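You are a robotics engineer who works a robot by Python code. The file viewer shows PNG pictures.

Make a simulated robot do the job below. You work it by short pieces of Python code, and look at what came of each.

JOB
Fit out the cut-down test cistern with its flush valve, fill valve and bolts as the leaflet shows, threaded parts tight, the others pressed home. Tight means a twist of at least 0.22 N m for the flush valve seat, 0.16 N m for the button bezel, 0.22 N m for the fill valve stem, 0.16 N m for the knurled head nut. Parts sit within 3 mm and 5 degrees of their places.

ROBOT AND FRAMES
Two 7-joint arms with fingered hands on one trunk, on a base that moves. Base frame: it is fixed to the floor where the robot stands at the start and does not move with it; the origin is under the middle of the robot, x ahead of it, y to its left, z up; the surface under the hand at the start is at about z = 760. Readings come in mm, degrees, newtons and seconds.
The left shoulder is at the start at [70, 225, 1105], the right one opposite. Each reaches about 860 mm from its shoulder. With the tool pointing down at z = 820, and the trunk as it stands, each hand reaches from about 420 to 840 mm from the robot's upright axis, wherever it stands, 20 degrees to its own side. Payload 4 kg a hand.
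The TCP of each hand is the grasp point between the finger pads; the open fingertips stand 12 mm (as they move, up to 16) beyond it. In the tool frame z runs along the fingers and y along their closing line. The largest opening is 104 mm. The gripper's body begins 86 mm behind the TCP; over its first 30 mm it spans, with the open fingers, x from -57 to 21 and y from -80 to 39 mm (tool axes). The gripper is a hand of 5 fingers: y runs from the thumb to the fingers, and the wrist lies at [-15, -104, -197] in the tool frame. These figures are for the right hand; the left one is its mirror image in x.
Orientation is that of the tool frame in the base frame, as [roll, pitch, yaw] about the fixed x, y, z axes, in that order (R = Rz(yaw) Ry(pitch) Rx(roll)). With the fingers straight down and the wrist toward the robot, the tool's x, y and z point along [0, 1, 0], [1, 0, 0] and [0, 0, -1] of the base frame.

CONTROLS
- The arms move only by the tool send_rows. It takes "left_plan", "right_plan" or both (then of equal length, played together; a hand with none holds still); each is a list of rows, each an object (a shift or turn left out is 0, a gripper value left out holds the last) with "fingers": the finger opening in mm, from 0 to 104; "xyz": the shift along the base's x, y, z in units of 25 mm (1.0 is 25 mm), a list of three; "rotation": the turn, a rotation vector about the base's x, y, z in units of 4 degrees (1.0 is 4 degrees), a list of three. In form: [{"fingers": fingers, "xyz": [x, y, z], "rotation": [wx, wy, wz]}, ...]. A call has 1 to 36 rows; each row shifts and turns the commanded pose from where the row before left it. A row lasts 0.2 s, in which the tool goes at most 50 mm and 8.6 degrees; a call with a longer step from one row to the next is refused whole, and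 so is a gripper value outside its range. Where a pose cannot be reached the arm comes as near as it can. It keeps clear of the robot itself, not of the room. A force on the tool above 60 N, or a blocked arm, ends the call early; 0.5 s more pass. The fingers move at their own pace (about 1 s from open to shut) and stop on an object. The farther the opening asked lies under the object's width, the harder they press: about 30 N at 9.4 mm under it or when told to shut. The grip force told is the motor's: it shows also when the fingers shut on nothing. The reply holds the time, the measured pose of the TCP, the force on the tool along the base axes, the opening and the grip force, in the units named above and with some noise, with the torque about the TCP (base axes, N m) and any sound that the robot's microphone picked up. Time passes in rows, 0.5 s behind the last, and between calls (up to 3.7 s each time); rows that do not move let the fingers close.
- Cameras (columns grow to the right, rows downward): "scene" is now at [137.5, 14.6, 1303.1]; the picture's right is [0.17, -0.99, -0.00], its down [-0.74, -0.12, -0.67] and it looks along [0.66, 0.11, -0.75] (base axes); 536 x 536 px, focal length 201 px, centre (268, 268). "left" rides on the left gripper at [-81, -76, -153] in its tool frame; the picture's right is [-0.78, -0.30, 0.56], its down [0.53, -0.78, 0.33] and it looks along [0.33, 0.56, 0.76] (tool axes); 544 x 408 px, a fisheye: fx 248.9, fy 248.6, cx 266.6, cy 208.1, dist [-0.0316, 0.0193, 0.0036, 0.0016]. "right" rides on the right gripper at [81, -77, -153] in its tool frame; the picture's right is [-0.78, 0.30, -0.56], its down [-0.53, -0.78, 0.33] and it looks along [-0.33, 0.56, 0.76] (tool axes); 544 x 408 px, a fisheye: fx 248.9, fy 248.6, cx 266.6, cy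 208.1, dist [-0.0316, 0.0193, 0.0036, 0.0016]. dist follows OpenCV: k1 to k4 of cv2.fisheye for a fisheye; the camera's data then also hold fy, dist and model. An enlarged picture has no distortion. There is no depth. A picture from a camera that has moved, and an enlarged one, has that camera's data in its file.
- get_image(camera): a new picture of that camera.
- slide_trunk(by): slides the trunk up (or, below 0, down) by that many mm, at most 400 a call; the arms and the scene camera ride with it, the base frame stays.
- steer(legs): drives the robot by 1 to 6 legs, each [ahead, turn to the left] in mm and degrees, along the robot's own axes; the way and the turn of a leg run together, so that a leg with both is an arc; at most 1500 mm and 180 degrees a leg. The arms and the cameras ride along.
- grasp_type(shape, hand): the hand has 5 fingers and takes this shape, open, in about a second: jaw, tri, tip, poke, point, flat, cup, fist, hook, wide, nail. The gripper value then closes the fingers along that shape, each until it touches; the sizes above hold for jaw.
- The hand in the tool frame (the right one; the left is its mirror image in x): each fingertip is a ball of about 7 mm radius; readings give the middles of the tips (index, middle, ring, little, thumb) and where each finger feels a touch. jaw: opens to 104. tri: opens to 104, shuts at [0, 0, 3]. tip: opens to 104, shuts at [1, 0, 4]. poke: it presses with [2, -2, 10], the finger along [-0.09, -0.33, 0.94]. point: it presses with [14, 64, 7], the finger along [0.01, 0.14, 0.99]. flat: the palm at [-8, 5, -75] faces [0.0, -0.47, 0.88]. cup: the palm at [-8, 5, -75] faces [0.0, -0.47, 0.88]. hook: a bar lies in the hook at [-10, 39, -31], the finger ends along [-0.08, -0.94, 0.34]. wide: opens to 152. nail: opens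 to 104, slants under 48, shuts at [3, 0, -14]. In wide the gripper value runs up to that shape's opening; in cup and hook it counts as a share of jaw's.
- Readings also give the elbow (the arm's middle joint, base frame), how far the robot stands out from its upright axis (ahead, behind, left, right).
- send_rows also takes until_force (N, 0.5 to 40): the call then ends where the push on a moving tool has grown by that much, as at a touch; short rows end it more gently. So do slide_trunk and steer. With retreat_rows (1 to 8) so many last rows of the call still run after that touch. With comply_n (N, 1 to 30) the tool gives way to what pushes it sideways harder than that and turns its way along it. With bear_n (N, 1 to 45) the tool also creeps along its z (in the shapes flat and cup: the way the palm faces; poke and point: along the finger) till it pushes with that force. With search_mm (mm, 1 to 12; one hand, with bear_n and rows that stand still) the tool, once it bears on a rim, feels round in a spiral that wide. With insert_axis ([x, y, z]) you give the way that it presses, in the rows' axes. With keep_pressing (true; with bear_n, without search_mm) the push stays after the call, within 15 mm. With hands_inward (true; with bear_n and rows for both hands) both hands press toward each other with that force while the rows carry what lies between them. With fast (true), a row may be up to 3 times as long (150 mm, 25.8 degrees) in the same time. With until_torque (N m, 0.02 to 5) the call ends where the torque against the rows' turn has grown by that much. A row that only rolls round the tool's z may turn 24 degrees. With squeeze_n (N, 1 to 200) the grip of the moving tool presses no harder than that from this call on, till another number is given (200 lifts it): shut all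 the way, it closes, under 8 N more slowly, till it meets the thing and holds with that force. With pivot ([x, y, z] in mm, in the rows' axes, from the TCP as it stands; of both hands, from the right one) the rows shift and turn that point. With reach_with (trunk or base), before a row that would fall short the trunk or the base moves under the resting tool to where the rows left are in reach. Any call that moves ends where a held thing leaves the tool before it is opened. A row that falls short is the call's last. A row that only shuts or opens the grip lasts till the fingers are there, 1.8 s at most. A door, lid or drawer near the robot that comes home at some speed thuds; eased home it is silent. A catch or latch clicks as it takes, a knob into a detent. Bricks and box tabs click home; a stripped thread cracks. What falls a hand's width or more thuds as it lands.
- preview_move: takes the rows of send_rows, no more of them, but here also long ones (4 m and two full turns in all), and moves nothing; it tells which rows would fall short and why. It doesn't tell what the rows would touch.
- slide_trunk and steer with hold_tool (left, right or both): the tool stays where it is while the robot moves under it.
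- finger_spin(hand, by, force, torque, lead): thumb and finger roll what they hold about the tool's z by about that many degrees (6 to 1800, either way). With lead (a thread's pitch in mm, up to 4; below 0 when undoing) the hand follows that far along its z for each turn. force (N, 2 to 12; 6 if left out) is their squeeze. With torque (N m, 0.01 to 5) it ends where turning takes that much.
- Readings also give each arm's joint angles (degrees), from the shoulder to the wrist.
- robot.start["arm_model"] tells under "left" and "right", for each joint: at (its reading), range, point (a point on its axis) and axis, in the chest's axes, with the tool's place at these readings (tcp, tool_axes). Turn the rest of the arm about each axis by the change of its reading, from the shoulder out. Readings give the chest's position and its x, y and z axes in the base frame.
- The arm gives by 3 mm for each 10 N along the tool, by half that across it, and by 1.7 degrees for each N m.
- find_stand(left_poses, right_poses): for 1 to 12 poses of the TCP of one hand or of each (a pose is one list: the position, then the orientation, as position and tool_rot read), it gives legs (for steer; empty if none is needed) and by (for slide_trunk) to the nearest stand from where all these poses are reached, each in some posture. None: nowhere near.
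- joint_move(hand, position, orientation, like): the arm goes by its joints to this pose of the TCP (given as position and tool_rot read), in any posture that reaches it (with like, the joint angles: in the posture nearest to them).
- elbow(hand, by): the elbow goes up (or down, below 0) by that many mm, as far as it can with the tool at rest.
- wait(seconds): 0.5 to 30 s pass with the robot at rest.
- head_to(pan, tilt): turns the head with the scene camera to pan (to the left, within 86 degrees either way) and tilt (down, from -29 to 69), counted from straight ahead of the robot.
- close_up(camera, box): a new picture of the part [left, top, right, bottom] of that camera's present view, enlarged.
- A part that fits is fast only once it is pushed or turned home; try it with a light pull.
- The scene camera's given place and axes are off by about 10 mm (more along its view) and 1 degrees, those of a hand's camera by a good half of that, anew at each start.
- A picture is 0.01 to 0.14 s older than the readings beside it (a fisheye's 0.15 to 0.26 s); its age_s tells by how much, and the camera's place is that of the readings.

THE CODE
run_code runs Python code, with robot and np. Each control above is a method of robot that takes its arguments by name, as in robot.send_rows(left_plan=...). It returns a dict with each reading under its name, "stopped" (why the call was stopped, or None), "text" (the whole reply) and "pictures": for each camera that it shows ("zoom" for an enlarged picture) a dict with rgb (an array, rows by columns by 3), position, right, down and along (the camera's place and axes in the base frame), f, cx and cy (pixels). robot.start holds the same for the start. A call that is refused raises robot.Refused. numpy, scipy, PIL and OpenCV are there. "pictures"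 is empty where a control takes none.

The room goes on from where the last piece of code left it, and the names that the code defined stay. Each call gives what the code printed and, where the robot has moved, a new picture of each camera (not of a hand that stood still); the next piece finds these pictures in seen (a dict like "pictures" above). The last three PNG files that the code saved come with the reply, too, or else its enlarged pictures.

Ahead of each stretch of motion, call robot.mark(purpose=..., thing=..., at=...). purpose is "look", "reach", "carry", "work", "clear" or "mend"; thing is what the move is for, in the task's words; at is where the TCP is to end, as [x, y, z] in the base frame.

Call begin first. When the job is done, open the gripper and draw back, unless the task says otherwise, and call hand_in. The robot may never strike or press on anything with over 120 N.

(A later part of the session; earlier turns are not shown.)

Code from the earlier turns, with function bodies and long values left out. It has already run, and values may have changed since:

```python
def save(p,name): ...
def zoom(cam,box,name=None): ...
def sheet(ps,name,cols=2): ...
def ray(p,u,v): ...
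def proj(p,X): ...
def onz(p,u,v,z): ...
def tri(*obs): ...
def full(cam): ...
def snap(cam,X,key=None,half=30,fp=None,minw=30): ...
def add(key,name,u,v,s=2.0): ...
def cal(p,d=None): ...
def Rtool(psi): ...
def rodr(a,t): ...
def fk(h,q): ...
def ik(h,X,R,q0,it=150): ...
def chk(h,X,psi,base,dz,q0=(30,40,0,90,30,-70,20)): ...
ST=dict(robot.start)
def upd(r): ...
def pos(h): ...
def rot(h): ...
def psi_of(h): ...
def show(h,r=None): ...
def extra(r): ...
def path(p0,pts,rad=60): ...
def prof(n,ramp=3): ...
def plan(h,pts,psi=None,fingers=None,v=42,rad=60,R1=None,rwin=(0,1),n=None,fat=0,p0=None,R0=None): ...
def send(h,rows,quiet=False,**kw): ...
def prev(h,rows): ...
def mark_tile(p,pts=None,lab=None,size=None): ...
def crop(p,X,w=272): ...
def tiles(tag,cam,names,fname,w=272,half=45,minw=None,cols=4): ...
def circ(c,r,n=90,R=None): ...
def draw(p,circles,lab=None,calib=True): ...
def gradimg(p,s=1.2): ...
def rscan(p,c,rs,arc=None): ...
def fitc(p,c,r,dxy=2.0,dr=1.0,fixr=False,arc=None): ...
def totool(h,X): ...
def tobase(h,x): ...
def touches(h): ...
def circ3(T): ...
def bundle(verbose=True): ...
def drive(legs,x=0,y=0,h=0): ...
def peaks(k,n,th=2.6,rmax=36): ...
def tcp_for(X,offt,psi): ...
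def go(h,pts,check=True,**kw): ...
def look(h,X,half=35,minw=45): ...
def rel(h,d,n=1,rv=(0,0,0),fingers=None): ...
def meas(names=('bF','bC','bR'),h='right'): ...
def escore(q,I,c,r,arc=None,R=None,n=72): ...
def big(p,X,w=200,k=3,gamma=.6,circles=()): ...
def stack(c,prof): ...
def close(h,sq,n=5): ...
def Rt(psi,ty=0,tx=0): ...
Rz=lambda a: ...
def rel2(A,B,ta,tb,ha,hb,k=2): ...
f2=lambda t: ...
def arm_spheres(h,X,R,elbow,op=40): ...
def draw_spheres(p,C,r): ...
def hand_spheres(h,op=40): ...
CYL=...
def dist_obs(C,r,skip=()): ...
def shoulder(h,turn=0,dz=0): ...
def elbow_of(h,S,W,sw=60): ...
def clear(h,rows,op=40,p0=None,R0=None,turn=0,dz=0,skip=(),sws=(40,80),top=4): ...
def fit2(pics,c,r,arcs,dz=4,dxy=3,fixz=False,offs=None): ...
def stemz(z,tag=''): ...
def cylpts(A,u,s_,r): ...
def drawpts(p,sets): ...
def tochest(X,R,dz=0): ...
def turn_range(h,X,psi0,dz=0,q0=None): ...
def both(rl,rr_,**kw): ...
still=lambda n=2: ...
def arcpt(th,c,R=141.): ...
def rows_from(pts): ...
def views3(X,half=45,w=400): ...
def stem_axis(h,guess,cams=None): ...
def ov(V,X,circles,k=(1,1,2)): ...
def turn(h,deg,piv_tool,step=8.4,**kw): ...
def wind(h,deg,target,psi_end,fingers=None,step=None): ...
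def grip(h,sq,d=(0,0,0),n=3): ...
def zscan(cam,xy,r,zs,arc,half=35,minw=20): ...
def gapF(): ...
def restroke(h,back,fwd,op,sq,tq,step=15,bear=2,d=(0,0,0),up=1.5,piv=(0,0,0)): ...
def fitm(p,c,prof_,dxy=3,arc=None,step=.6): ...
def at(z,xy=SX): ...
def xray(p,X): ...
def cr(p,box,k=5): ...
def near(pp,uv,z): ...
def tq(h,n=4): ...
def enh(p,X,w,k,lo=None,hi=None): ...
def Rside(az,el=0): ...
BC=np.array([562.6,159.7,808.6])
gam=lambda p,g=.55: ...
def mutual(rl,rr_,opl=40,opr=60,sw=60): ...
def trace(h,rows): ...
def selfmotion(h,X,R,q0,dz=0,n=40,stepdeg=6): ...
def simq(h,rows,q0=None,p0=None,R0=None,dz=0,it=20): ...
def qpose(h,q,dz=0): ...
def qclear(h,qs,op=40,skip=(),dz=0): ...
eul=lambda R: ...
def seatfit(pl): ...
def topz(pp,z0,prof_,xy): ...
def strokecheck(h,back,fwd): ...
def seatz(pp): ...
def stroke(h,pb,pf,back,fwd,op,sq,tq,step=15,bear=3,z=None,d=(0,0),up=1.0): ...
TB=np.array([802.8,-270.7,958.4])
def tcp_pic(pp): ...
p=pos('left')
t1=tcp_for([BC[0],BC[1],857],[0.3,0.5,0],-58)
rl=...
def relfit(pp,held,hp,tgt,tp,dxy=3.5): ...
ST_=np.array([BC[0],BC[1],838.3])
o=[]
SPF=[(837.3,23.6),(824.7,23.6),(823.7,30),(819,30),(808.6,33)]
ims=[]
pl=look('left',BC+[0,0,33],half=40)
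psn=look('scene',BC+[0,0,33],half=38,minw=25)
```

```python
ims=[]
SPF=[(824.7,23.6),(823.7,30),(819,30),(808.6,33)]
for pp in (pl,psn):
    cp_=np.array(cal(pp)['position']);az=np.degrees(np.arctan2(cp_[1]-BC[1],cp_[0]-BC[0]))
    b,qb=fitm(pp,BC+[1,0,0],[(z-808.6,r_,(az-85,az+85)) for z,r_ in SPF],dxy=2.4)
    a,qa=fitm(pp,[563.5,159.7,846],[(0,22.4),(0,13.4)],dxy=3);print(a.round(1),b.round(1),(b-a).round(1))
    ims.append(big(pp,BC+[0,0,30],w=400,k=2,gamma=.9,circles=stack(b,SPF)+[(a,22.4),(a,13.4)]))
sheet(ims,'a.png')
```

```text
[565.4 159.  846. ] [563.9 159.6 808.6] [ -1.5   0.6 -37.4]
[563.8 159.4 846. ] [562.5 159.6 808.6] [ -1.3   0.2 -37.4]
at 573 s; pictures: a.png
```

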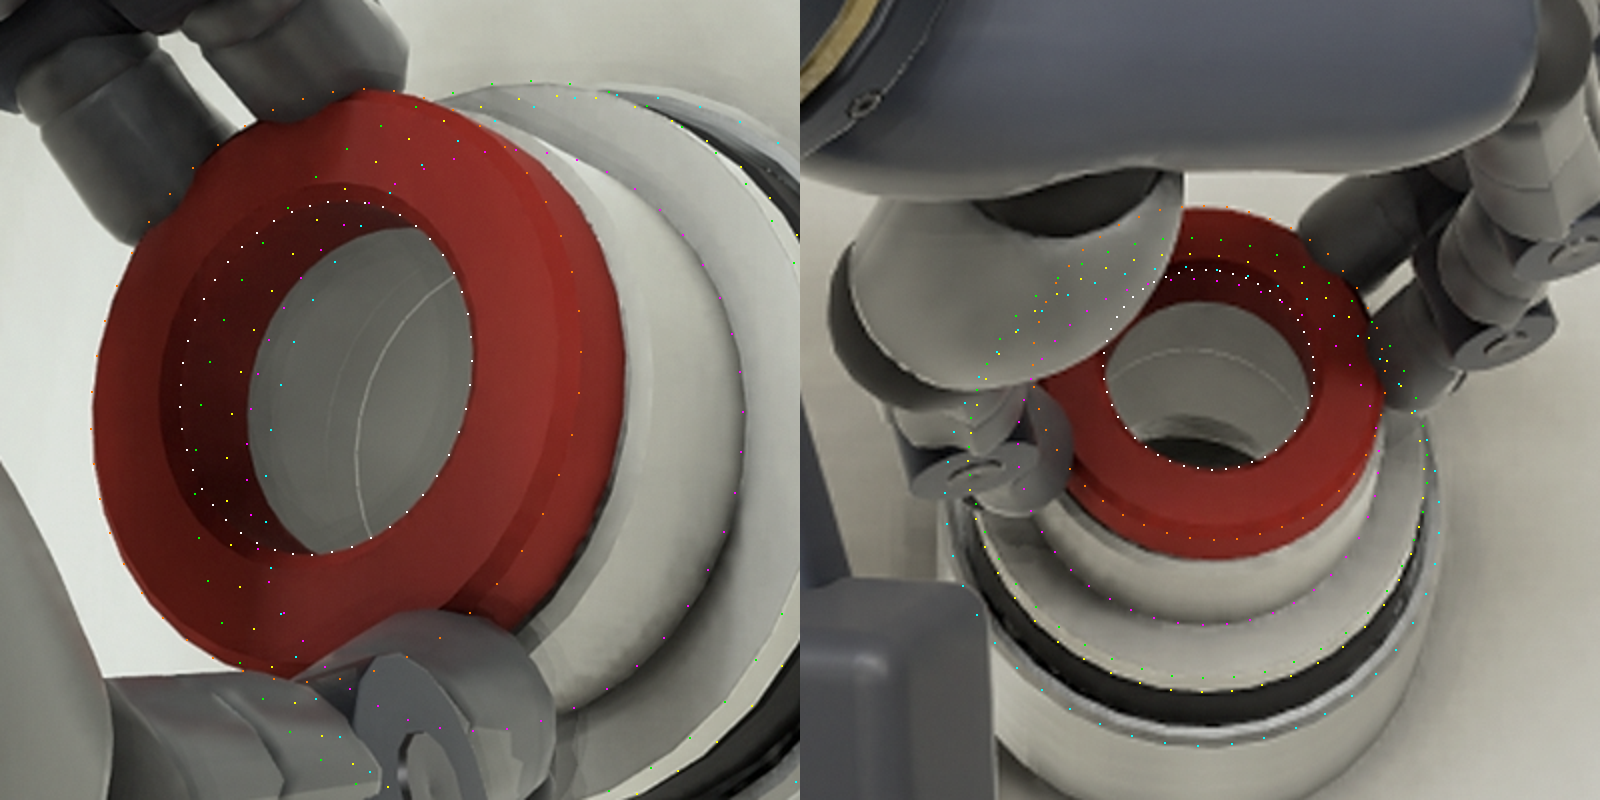

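```python
CYL['seat']=(562.6,159.7,24,848)
pr=look('right',TB,half=30);psn=look('scene',TB,half=30,minw=25)
a,qa=fitm(pr,TB,[(-1,12.75),(0,9.9)],dxy=3);b,qb=fitm(psn,TB,[(-1,12.75),(0,9.9)],dxy=3);print(a,b,tri(xray(pr,a),xray(psn,b)),tcp_pic(pr),pos('right'))
BL=np.array([476.0,533.0,779.5]);p=pos('left')
rl=rel('left',[0,0,2],1,fingers=52)+[{'fingers':52}]+plan('left',[p+[0,0,60],[650,185,935],[712,300,945],[690,470,925],BL+[25,-3,85],BL+[0,0,32]],psi=-40,rad=55,p0=p+[0,0,2],rwin=(.03,.4),fingers=60,fat=.5)+still(2)
s=simq('left',rl,it=14);print(len(rl),s[-1][0].round(),s[-1][2].round(),max(t[1] for t in s).round(1),qclear('left',[t[0] for t in s],op=56,skip=('seat',)),robot.preview_move(left_plan=rl)['text'][:120])
sheet([draw(pr,[(a-[0,0,1],12.75),(a,9.9)]),draw(psn,[(b-[0,0,1],12.75),(b,9.9)])],'a.png')
```

```text
[ 801.7  -267.82  958.4 ] [ 802.63 -271.06  958.4 ] (array([ 799.86, -268.31,  961.03]), [0.2, 0.2]) [ 801.7  -269.77  984.05] [ 802.2 -270.5  985.2]
23 [  96.  119. -128.  128.   91.  -35.  -41.] [ 130.  672. 1138.] 0.0 [('head', (40, 0, 4)), ('pin', (46, 1, 30)), ('boltR', (58, 0, 26)), ('stem', (60, 1, 4))] every row is in reach
left fingertips at the last pose, as now bent (base frame): [[489.0, 511.0, 805.0], [500.0, 524.0,
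at 573 s; pictures: scene, a.png
```

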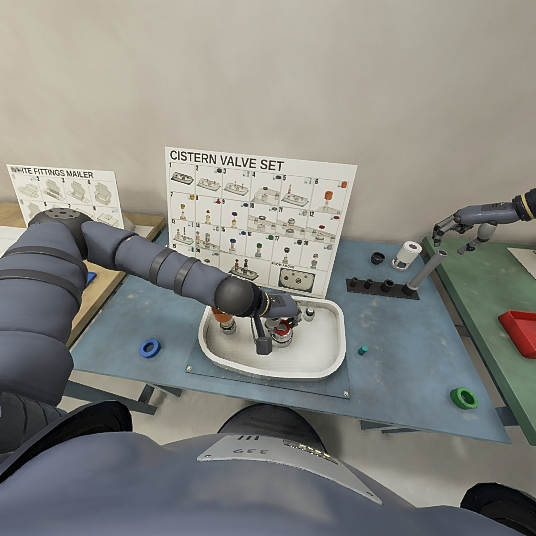

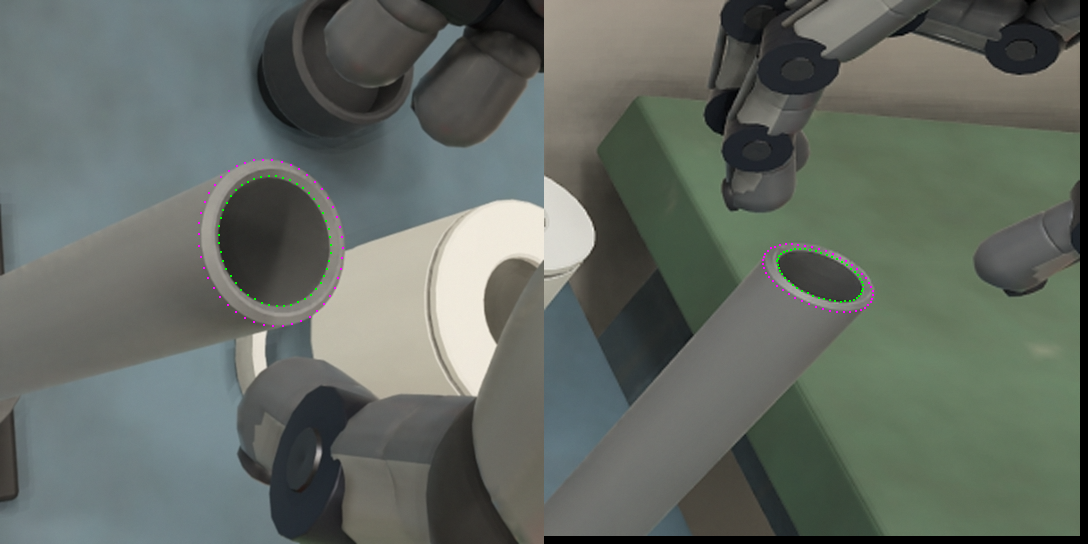

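```python
for ps_ in (-70,-40,-10,20):
    rl=rel('left',[0,0,2],1,fingers=52)+[{'fingers':52}]+plan('left',[p+[0,0,60],[650,185,935],[712,300,945],[690,470,925],BL+[25,-3,85],BL+[0,0,32]],psi=ps_,rad=55,p0=p+[0,0,2],rwin=(.03,.9),fingers=60,fat=.5)+still(2)
    s=simq('left',rl,it=14);print(ps_,len(rl),s[-1][0].round(),s[-1][2].round(),max(t[1] for t in s).round(1),qclear('left',[t[0] for t in s],op=56,skip=('seat',))[:2])
    for pe in (-60,-90):
        r2=plan('left',[BL+[60,-10,160],[640,400,1040],[600,200,1050],[562,160,1025]],psi=pe,rad=55,p0=s[-1][3],R0=s[-1][4])
        s2=simq('left',r2,q0=s[-1][0],p0=s[-1][3],R0=s[-1][4],it=14);print('    ',pe,s2[-1][0].round(),s2[-1][2].round(),max(t[1] for t in s2).round(1),qclear('left',[t[0] for t in s2],op=56,skip=('seat',))[:2])
```

```text
-70 23 [  92.  109. -123.  120.  114.  -48.  -78.] [ 184.  692. 1151.] 0.0 [('head', (40, 0, 4)), ('pin', (46, 1, 30))]
     -60 [109.  40. -97. 135.  80. -54.  43.] [ 524.  567. 1250.] 0.0 [('pin', (54, 11, 22)), ('head', (59, 11, 22))]
     -90 [108.  41. -98. 125. 108. -48.  -8.] [ 524.  570. 1244.] 0.0 [('pin', (61, 11, 22)), ('head', (62, 11, 22))]
-40 23 [  96.  119. -128.  128.   91.  -35.  -41.] [ 129.  671. 1137.] 0.0 [('head', (40, 0, 4)), ('pin', (46, 1, 30))]
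     -60 [109.  40. -97. 135.  80. -55.  43.] [ 524.  567. 1249.] 0.0 [('pin', (52, 11, 22)), ('head', (59, 11, 22))]
     -90 [108.  41. -98. 125. 108. -49.  -8.] [ 524.  570. 1243.] 0.0 [('pin', (58, 11, 22)), ('head', (61, 11, 22))]
-10 23 [  95.  123. -132.  138.   43.  -32.   23.] [ 109.  661. 1136.] 0.0 [('head', (40, 0, 4)), ('pin', (46, 1, 30))]
     -60 [ 98.  40. -85. 135.  78. -64.  41.] [ 535.  568. 1202.] 0.0 [('pin', (51, 11, 22)), ('head', (58, 11, 22))]
     -90 [ 93.  41. -82. 125. 101. -60.  -5.] [ 535.  570. 1182.] 0.0 [('pin', (56, 11, 22)), ('head', (60, 11, 22))]
20 23 [  88.  112. -135.  144.    7.  -53.   85.] [ 161.  685. 1155.] 36.2 [('head', (40, 0, 4)), ('pin', (46, 1, 30))]
     -60 [ 92.  40. -79. 135.  77. -68.  40.] [ 539.  565. 1177.] 38.0 [('pin', (50, 11, 22)), ('head', (58, 11, 22))]
     -90 [ 86.  39. -74. 125.  97. -66.  -4.] [ 539.  564. 1150.] 28.3 [('pin', (54, 12, 22)), ('head', (60, 12, 22))]
at 573 s; pictures: none, as the robot has not moved
```

```python
rl=rel('left',[0,0,2],1,fingers=52)+[{'fingers':52}]+plan('left',[p+[0,0,60],[650,185,935],[712,300,945],[690,470,925],BL+[25,-3,85],BL+[0,0,32]],psi=-60,rad=55,p0=p+[0,0,2],fingers=60,fat=.5)+still(2)
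d=np.array([0,2.6,948-984.7]);u=prof(7);rr_=[{'xyz':[float(x) for x in (np.array([d[0],d[1],0])*(min(1,2*u[i+1])-min(1,2*u[i]))+np.array([0,0,d[2]])*(u[i+1]-u[i]))/25],'fingers':38} for i in range(7)]
rr_=still(len(rl)-len(rr_)-1)+rr_
robot.mark(purpose='reach',thing='overflow tube',at=[802.,-268.,948.])
r=both(rl,rr_)
grip('right',16,n=3);show('right')
psn=look('scene',BC+[0,0,33],half=38,minw=25);pr=look('right',TB-[0,0,40],half=60);ps2=look('scene',TB-[0,0,90],half=115)
a,qa=fitm(psn,[563,159.7,847],[(0,22.4),(0,13.4)],dxy=3);print(a)
sheet([draw(psn,[(a,22.4),(a,13.4)]),pr,ps2],'a.png',3)
```

```text
left t 578.1 pos [474.5 534.4 809.7] rot [-179.8, 0.0, 29.7] F [0.3, -0.5, 0.0] T [-0.04, -0.02, 0.0] open 58.6 grip 0.0 | stop: None
right t 578.1 pos [ 802.2 -268.2  946.5] rot [179.9, -0.2, 149.6] F [-0.6, -0.3, 0.5] T [0.02, 0.0, 0.03] open 38.0 grip 0.1 | stop: None
   > left joints allow a turn about the tool's z of: [180.0, -30.0]
   > right joints allow a turn about the tool's z of: [210.0, -30.0]
   grip 10.8 open 17.8 F [-0.04, -0.05, 0.12] [[7.1, 12.4, 3.5], [-6.5, 10.1, 4.3], [1.0, -10.0, 3.4]]
right t 579.8 pos [ 802.3 -268.5  946.5] rot [179.9, -0.2, 149.6] F [-0.3, -0.4, 0.3] T [0.02, 0.0, 0.04] open 17.8 grip 10.8 | stop: None
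[563.29 159.42 847.  ]
at 580 s; pictures: scene, right, left, a.png
```

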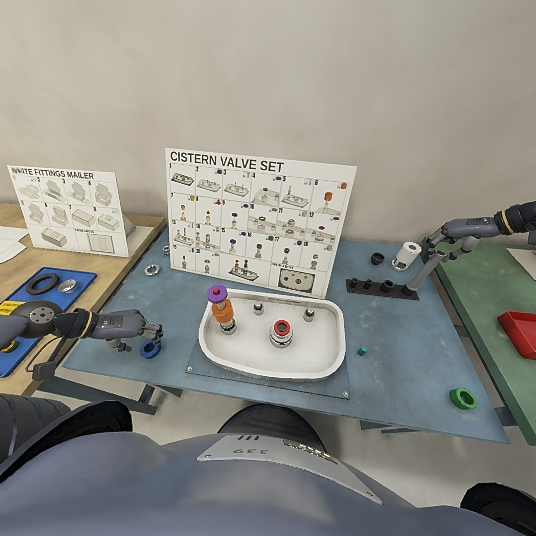

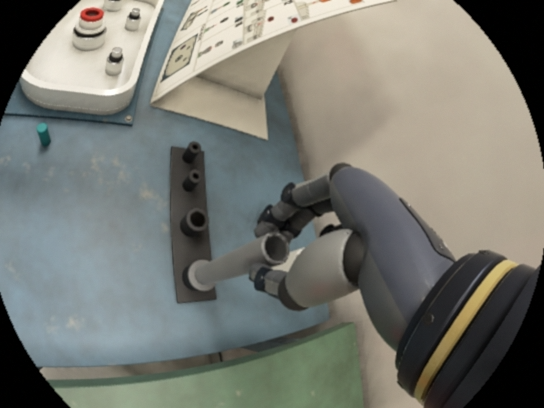

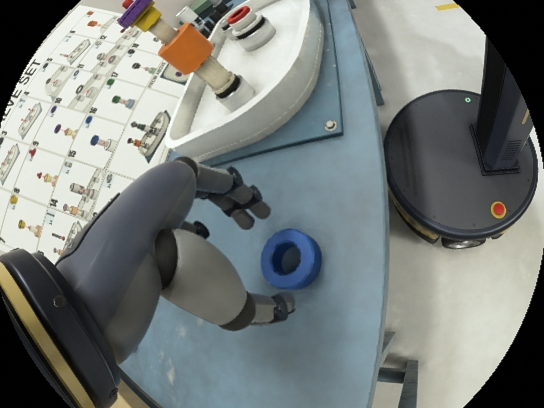

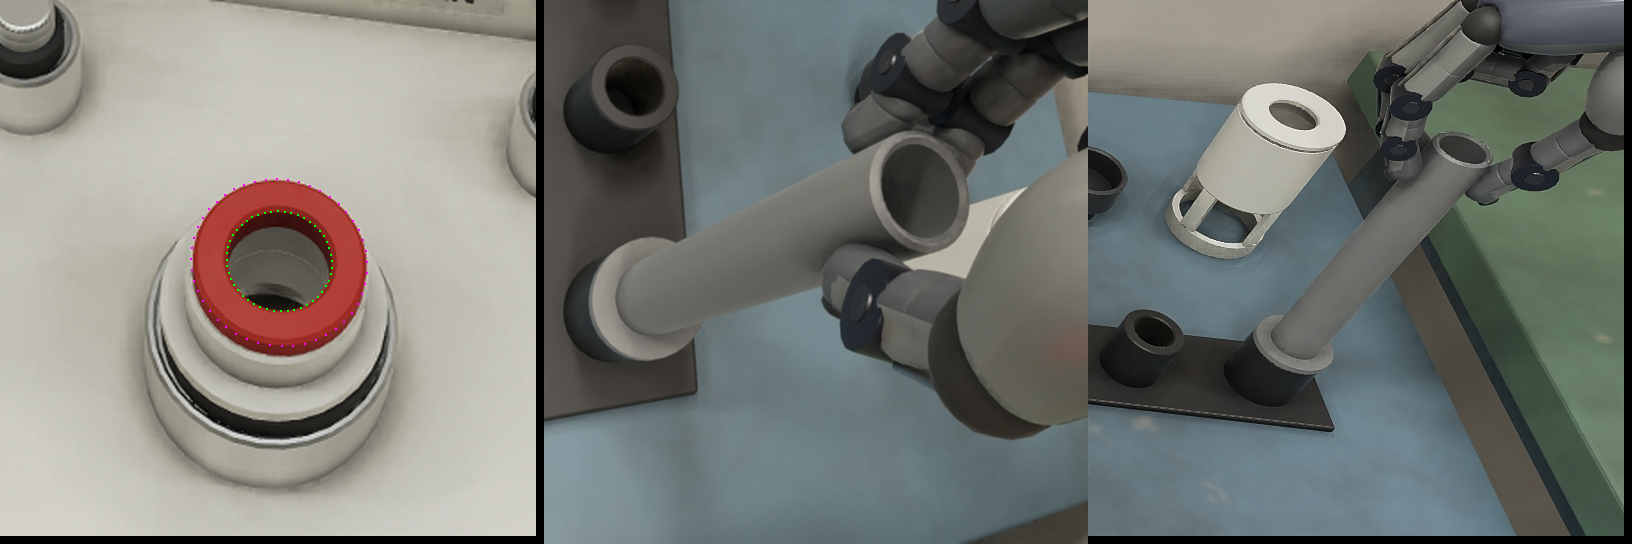

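```python
CYL.pop('tube');CYL.pop('tubelow');CYL['sl4']=(803,-270,20,800)
robot.mark(purpose='carry',thing='overflow tube',at=[562.9,159.6,995.])
r=send('right',rel('right',[0,0,40],4),until_force=7)
if not r['stopped']:
    p=pos('right');t1=tcp_for([562.9,159.6,1040],[0,0,0],75)
    rr_=plan('right',[p+[-5,8,70],[620,60,1062],t1+[0,0,14],t1],psi=75,rad=60,v=36)+still(3)
    s=simq('right',rr_,it=14);print(len(rr_),s[-1][0].round(),s[-1][2].round(),max(t[1] for t in s).round(1),qclear('right',[t[0] for t in s],op=20))
    t=robot.preview_move(right_plan=rr_)['text'];print(t[:100])
    if t.startswith('every'):
        r=send('right',rr_);print(ST['right_joint angles'],ST['right_elbow'])
        psn=look('scene',BC+[0,0,65],half=60,minw=25);pr=look('right',BC+[0,0,65],half=60);pl=look('left',BC+[0,0,65],half=60)
        sheet([psn,pr,pl],'a.png',3)
```

```text
right t 581.8 pos [ 801.6 -267.9  989. ] rot [179.9, -0.2, 149.6] F [-0.1, 0.2, -0.6] T [0.01, 0.05, 0.0] open 16.9 grip 13.0 | stop: None
   > right_touch: [[7.3, 11.1, 3.3], [-7.5, 10.4, 4.1], -, -, [2.3, -11.7, 3.3]]
   > right joints allow a turn about the tool's z of: [210.0, -40.0]
21 [ 86.  33. -72. 127.  86. -69.  19.] [ 547. -245. 1158.] 0.0 [('head', (125, 17, 23)), ('pin', (137, 20, 23)), ('stem', (146, 20, 23)), ('cage', (148, 0, 26))]
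every row is in reach
right fingertips at the last pose, as now bent (base frame): [[559.0, 177.0, 1
right t 586.1 pos [ 563.9  159.5 1040.4] rot [179.8, 0.0, 164.8] F [-0.2, 0.1, -0.6] T [0.02, 0.0, 0.0] open 17.6 grip 10.8 | stop: None
   > left_mean force: [0.2, -0.34, 0.21]
   > right_mean force: [-0.17, 0.22, -0.13]
   > right_touch: [[7.2, 11.8, 4.0], [-6.8, 10.6, 4.4], -, -, [1.5, -11.8, 2.0]]
   > right joints allow a turn about the tool's z of: [170.0, -190.0]
[87.9, 33.3, -72.7, 126.4, 86.7, -68.6, 19.0] [546.5, -245.7, 1162.1]
at 586 s; pictures: scene, right, a.png
```

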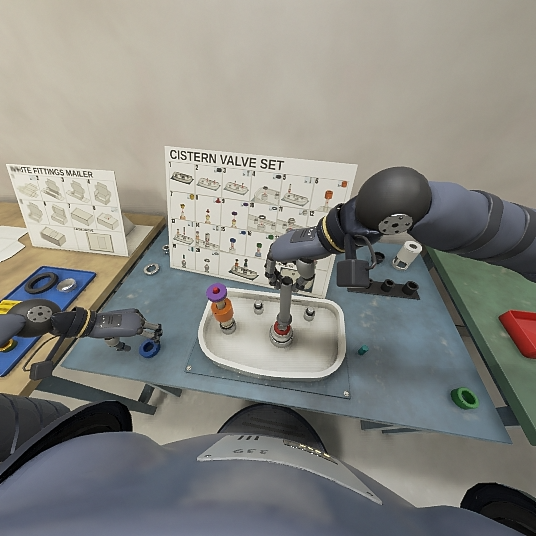

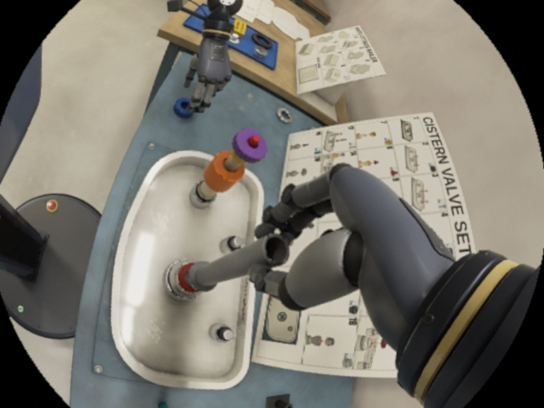

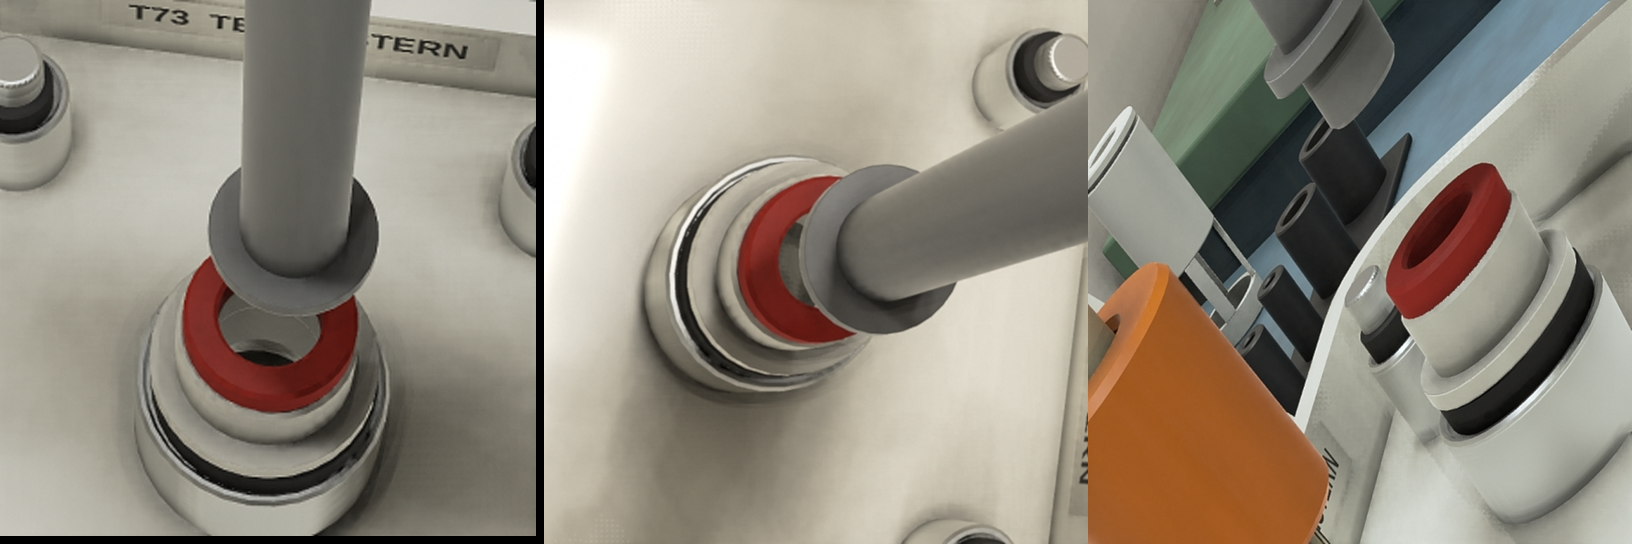

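```python
pl=look('left',BC+[0,0,70],half=45)
F0=np.array([563.5,158.5,899.]);res={};ims=[]
for pp in (psn,pr):
    a,ra,qa=fitc(pp,F0,19.5,dxy=5,dr=1.5);b,qb=fitm(pp,[563.3,159.4,847],[(0,22.4),(0,13.4)],dxy=3);res[pp['cam']]=(a,ra,b);print(pp['cam'],a.round(1),round(ra,1),b.round(1))
    ims.append(draw(pp,[(a,ra),(b,22.4),(b,13.4)]))
b,qb=fitm(pl,[563.3,159.4,847],[(0,22.4),(0,13.4)],dxy=4);print('left ring',b)
ims.append(draw(pl,[(res['scene'][0],19.5),(res['scene'][0]-[0,0,4],19.5),(res['scene'][0]-[0,0,22],12.5),(b,22.4),(b,13.4)]))
sheet(ims,'a.png',3)
```

```text
scene [561.8 156.4 899. ] 20.0 [563.5 159.4 847. ]
right [563.  156.5 899. ] 20.3 [565.2 160.1 847. ]
left ring [566.   152.01 847.  ]
at 586 s; pictures: a.png
```

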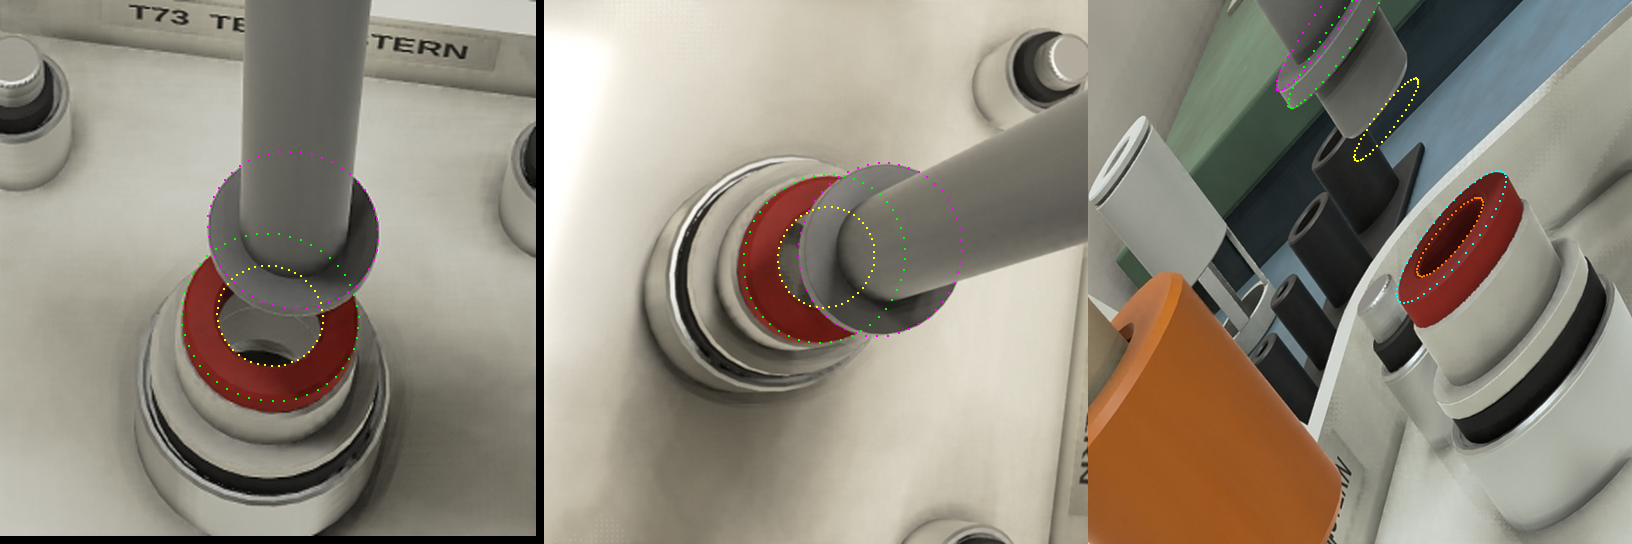

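```python
r=send('right',rel('right',[1.9,3.3,-16],2)+rel('right',[0,0,-12],2),quiet=True)
r=send('right',rel('right',[0,0,-26],7),until_force=2.5)
psn=look('scene',BC+[0,0,40],half=42,minw=25);pr=look('right',BC+[0,0,45],half=42);pl=look('left',BC+[0,0,45],half=40)
sheet([psn,pr,pl],'a.png',3)
```

```text
right t 589.0 pos [565.8 163.2 995.4] rot [179.8, 0.0, 164.8] F [-0.7, 0.1, -0.7] T [0.01, 0.05, -0.03] open 17.1 grip 13.3 | stop: stopped in row 6 (right hand): the force on the tool changed by as much as was asked; the commanded pose now lies on the row's line, as far along as the tool got
   > right_touch: [[5.6, 10.9, 4.0], [-6.9, 9.7, 3.7], -, -, [0.6, -12.1, 3.6]]
   > right joints allow a turn about the tool's z of: [140.0, -190.0]
   > stopped in row 6 (right hand): the force on the tool changed by as much as was asked; the commanded pose now lies on the row's line, as far along as the tool got
at 589 s; pictures: scene, right, a.png
```

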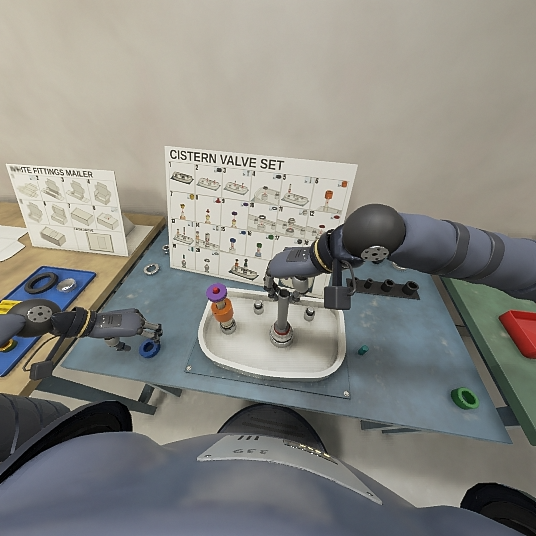

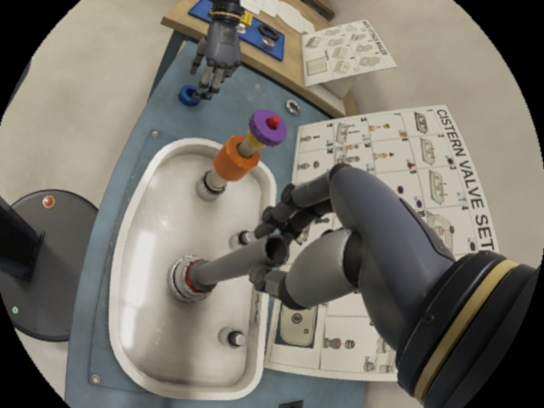

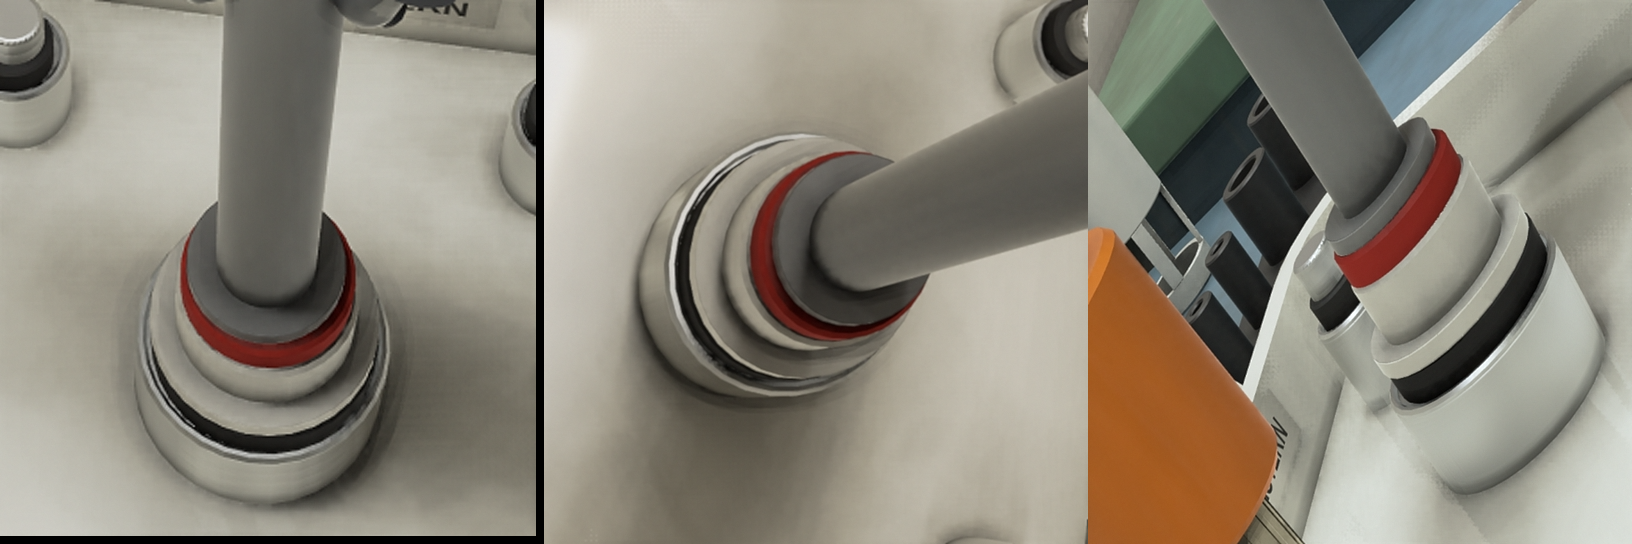

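```python
pt=look('scene',[565,162,1007],half=25,minw=20);pq=look('right',[565,162,1007],half=25)
a,qa=fitm(pt,[565,162,1007.3],[(-1,12.5),(0,9.9)],dxy=4);b,qb=fitm(pq,[565,162,1007.3],[(-1,12.5),(0,9.9)],dxy=4)
f,rf,qf=fitc(psn,[563.3,160,853],20,dxy=3,dr=.5);print('top',a.round(1),b.round(1),tri(xray(pt,a),xray(pq,b)),'flange',f.round(1),rf)
sheet([draw(pt,[(a-[0,0,1],12.5),(a,9.9)]),draw(pq,[(b-[0,0,1],12.5),(b,9.9)]),draw(psn,[(f,rf)])],'a.png',3)
```

```text
top [ 563.6  163.7 1007.3] [ 564.4  164.7 1007.3] (array([ 562.02,  163.62, 1010.18]), [0.3, 0.3]) flange [562.7 161.1 853. ] 20.436207395902024
at 589 s; pictures: a.png
```

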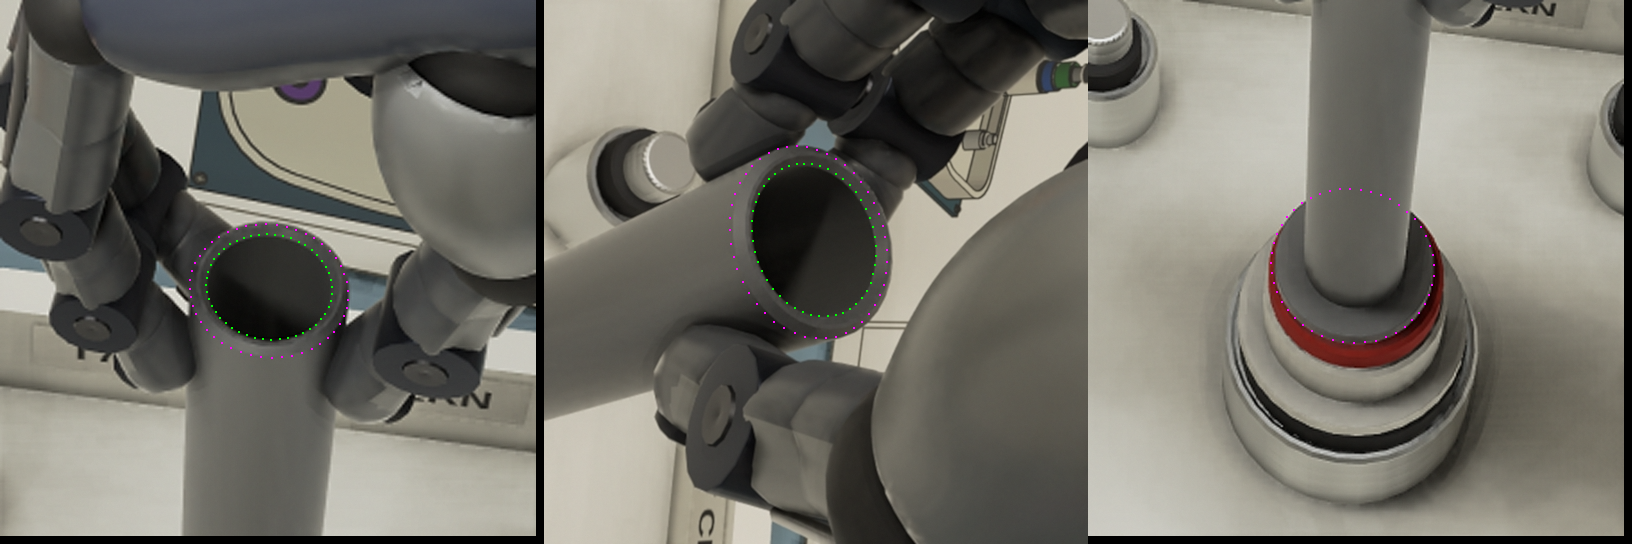

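```python
r=send('right',rel('right',[-0.6,-4.2,0.6],2),quiet=True,squeeze_n=22)
robot.mark(purpose='work',thing='overflow tube',at=[565.,159.,993.])
r=send('right',still(6),bear_n=10)
psn=look('scene',BC+[0,0,40],half=42,minw=25);pt=look('scene',[565,162,1007],half=25,minw=20);pl=look('left',BC+[0,0,45],half=40)
a,qa=fitm(pt,[563,160,1006],[(-1,12.5),(0,9.9)],dxy=4);f,rf,qf=fitc(psn,[563.3,160,852],20,dxy=3,dr=.5);print('top',a.round(1),'flange',f.round(1),rf)
sheet([draw(psn,[(f,rf)]),pl],'a.png',2)
```

```text
right t 591.3 pos [563.7 160.3 993.4] rot [179.5, 0.1, 164.8] F [0.0, -0.5, 9.1] T [0.01, 0.0, -0.02] open 16.1 grip 22.4 | stop: None
   > left_mean force: [-0.26, -0.01, 0.04]
   > right_mean force: [0.37, -0.57, 7.74]
   > right_touch: [[5.9, 10.7, 2.7], [-7.2, 9.5, 5.0], -, -, [-0.1, -12.3, 3.4]]
   > right joints allow a turn about the tool's z of: [140.0, -200.0]
top [ 562.9  159.2 1006. ] flange [561.1 158.4 852. ] 20.59448936038454
at 591 s; pictures: scene, right, a.png
```

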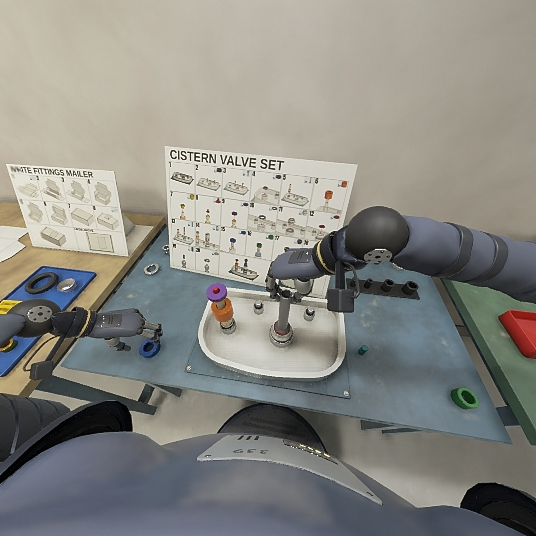

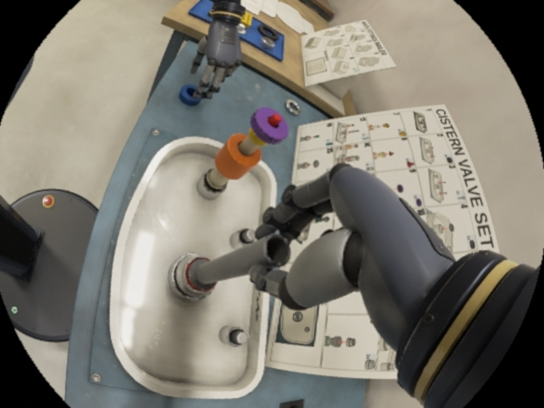

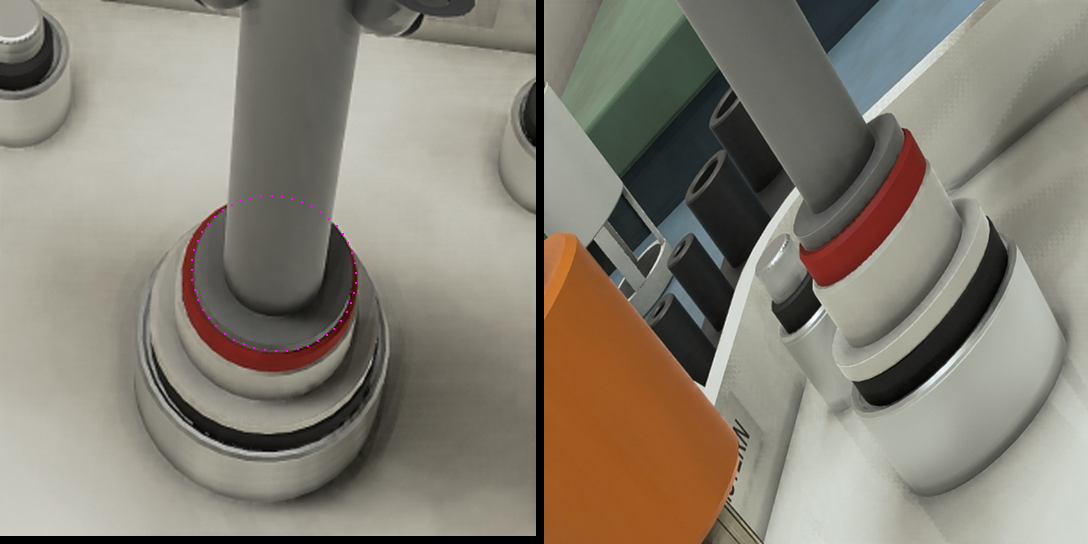

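```python
CYL['tube']=(562.7,159.4,12.7,1006)
CG=np.array([931.2,-277.5,863.8]);p=pos('right')
rr_=rel('right',[0,0,3.5],1,fingers=40)+[{'fingers':40}]+plan('right',[p+[0,0,62],[680,20,1050],CG+[-25,25,85],CG+[0,0,28]],psi=0,rad=50,p0=p+[0,0,3.5],fingers=72,fat=.4,rwin=(.08,.95))+still(2)
s=simq('right',rr_,it=14);print(len(rr_),s[-1][0].round(),s[-1][2].round(),max(t[1] for t in s).round(1),qclear('right',[t[0] for t in s],op=40),robot.preview_move(right_plan=rr_)['text'][:100])
for pe in (60,75,90,110):
    r2=plan('right',[CG+[0,0,-7],CG+[-10,5,90],[700,0,1115],[575,145,1125],[562.7,159.4,1108],[562.7,159.4,1050],[562.7,159.4,920]],psi=pe,rad=30,p0=s[-1][3],R0=s[-1][4],rwin=(.1,.65))
    s2=simq('right',r2,q0=s[-1][0],p0=s[-1][3],R0=s[-1][4],it=14);i=int(np.argmax([t[3][2] for t in s2]))
    print(pe,s2[i][0].round(),s2[i][2].round(),s2[-1][0].round(),max(t[1] for t in s2).round(1),qclear('right',[t[0] for t in s2],op=50,skip=('cage',))[:3])
```

```text
23 [ 76.  40. -73.  43.  77. -50.   1.] [ 517. -276. 1107.] 0.0 [('tube', (6, 0, 22)), ('cage', (17, 22, 23)), ('leaflet', (92, 11, 24)), ('head', (99, 1, 24))] every row is in reach
right fingertips at the last pose, as now bent (base frame): [[946.0, -271.0, 
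60 [ 98.  37. -67. 122.  93. -77.  28.] [ 530. -262. 1210.] [ 77.  34. -88. 132.  56. -64.  41.] 0.0 [('tube', (-14, 23, 8)), ('seat', (62, 23, 23)), ('head', (87, 23, 25))]
75 [ 95.  36. -66. 117. 102. -76.   9.] [ 532. -261. 1198.] [ 76.  35. -85. 127.  68. -59.  17.] 0.0 [('tube', (-14, 23, 8)), ('seat', (62, 23, 23)), ('head', (84, 22, 25))]
90 [ 93.  34. -64. 113. 109. -77.  -7.] [ 542. -247. 1190.] [ 74.  35. -82. 122.  82. -59.  -6.] 0.0 [('tube', (-14, 24, 8)), ('seat', (62, 24, 23)), ('head', (85, 23, 28))]
110 [ 91.  31. -63. 103. 119. -86. -33.] [ 550. -235. 1177.] [ 72.  31. -78. 114.  96. -67. -33.] 0.0 [('tube', (-14, 29, 8)), ('seat', (62, 29, 23)), ('head', (85, 28, 28))]
at 591 s; pictures: scene
```

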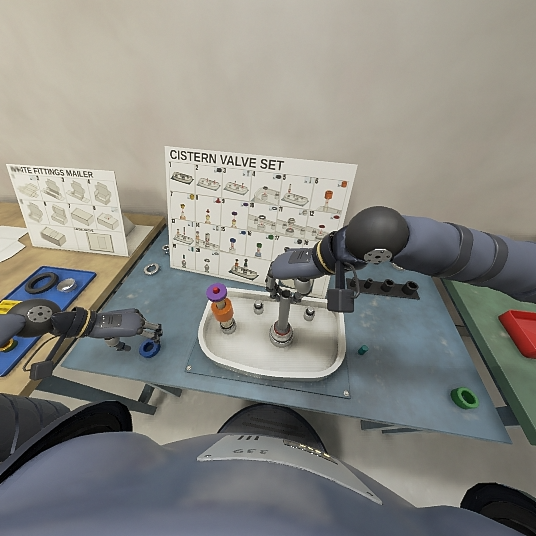

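```python
GP=np.array([0,-1.2,3.7]);CP=np.array([931.2,-277.5,846.])
Rp=Rt(-25,35);tp=CP-Rp@GP;p=pos('right')
rr_=rel('right',[0,0,3.5],1,fingers=40)+[{'fingers':40}]+plan('right',[p+[0,0,62],[680,20,1050],tp+[-35,5,100],tp+[0,0,48]],R1=Rp,rad=50,p0=p+[0,0,3.5],fingers=74,fat=.4,rwin=(.1,.97))+still(2)
s=simq('right',rr_,it=14);print(len(rr_),s[-1][0].round(),s[-1][2].round(),max(t[1] for t in s).round(1),qclear('right',[t[0] for t in s[2:]],op=60),robot.preview_move(right_plan=rr_)['text'][:100])
for pe in (20,35,50,65):
    Re=Rt(pe,35);e=lambda z:np.array([562.7,159.5,z])-Re@GP
    r2=plan('right',[tp,tp+[-10,5,90],[700,0,1105],e(1113)+[12,-14,0],e(1097),e(1040),e(910)],R1=Re,rad=30,p0=s[-1][3],R0=s[-1][4],rwin=(.1,.65))
    s2=simq('right',r2,q0=s[-1][0],p0=s[-1][3],R0=s[-1][4],it=14);i=int(np.argmax([t[3][2] for t in s2]))
    print(pe,s2[i][0].round(),s2[i][2].round(),s2[-1][0].round(),s2[-1][2].round(),max(t[1] for t in s2).round(1),qclear('right',[t[0] for t in s2],op=50,skip=('cage',))[:3])
```

```text
23 [ 68.  48. -67.  48.  94. -38.  24.] [ 477. -312. 1083.] 0.0 [('tube', (16, 0, 22)), ('cage', (20, 20, 26)), ('leaflet', (93, 9, 23)), ('head', (94, 0, 24))] every row is in reach
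right fingertips at the last pose, as now bent (base frame): [[948.0, -280.0, 
20 [ 89.  50. -67. 131.  84. -63.  76.] [ 482. -321. 1170.] [ 64.  47. -86. 136.  38. -51.  89.] [ 476. -304. 1061.] 0.0 [('tube', (11, 20, 22)), ('seat', (50, 23, 26)), ('cup', (84, 1, 22))]
35 [ 87.  49. -65. 123.  99. -61.  52.] [ 487. -316. 1159.] [ 65.  47. -83. 129.  62. -43.  60.] [ 476. -306. 1065.] 0.0 [('tube', (11, 20, 22)), ('seat', (50, 23, 26)), ('cup', (84, 1, 22))]
50 [ 84.  45. -63. 114. 111. -65.  31.] [ 504. -298. 1148.] [ 64.  44. -79. 120.  85. -45.  29.] [ 486. -293. 1058.] 0.0 [('tube', (11, 20, 22)), ('seat', (50, 23, 26)), ('cup', (84, 1, 22))]
65 [ 83.  38. -62. 106. 119. -73.  15.] [ 528. -268. 1140.] [ 63.  38. -75. 111. 101. -56.   7.] [ 502. -268. 1045.] 0.0 [('tube', (11, 21, 22)), ('seat', (50, 24, 26)), ('cup', (85, 1, 22))]
at 591 s; pictures: scene
```

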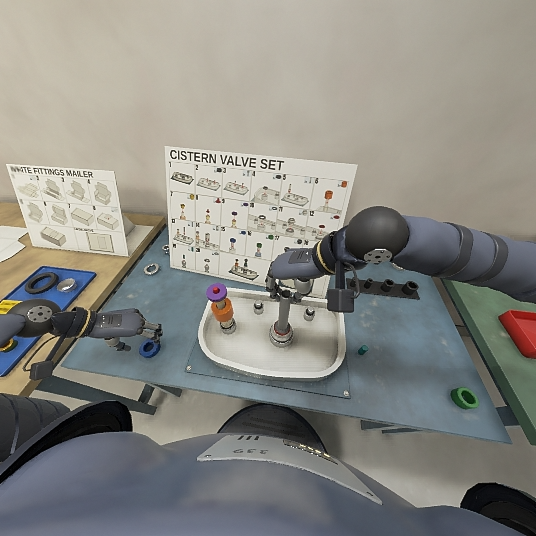

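```python
robot.mark(purpose='reach',thing='flush valve cage',at=[float(x) for x in tp])
r=send('right',rr_);print(ST['right_joint angles'],ST['right_elbow'])
pr=look('right',CG-[0,0,20],half=55);psn=look('scene',CG-[0,0,45],half=70,minw=25);pt=look('scene',BC+[0,0,110],half=115)
a,qa=fitm(pr,CG,[(0,28.6),(0,13.6)],dxy=4);b,qb=fitm(psn,CG,[(0,28.6),(0,13.6)],dxy=4);print(a,b,tri(xray(pr,a),xray(psn,b)),tcp_pic(pr))
sheet([draw(pr,[(a,28.6),(a,13.6)]),draw(psn,[(b,28.6),(b,13.6),(b-[0,0,103],29)]),draw(pt,stack(BC,[(1006,12.5),(852,20)]))],'a.png',3)
```

```text
right t 596.1 pos [ 931.2 -279.9  894. ] rot [-179.9, -35.2, 65.2] F [0.6, -0.6, 1.0] T [-0.01, -0.02, 0.01] open 73.2 grip 0.1 | stop: None
   > left_mean force: [-0.37, -0.16, 0.03]
   > right_mean force: [0.16, -0.03, -0.51]
   > right joints allow a turn about the tool's z of: [60.0, -30.0]
[66.9, 48.0, -65.1, 47.9, 93.8, -38.9, 22.9] [478.6, -311.1, 1078.3]
[ 928.85 -276.91  863.8 ] [ 931.04 -277.36  863.8 ] (array([ 928.79, -276.45,  865.17]), [0.6, 0.6]) [ 931.72 -280.54  894.48]
at 596 s; pictures: scene, right, a.png
```

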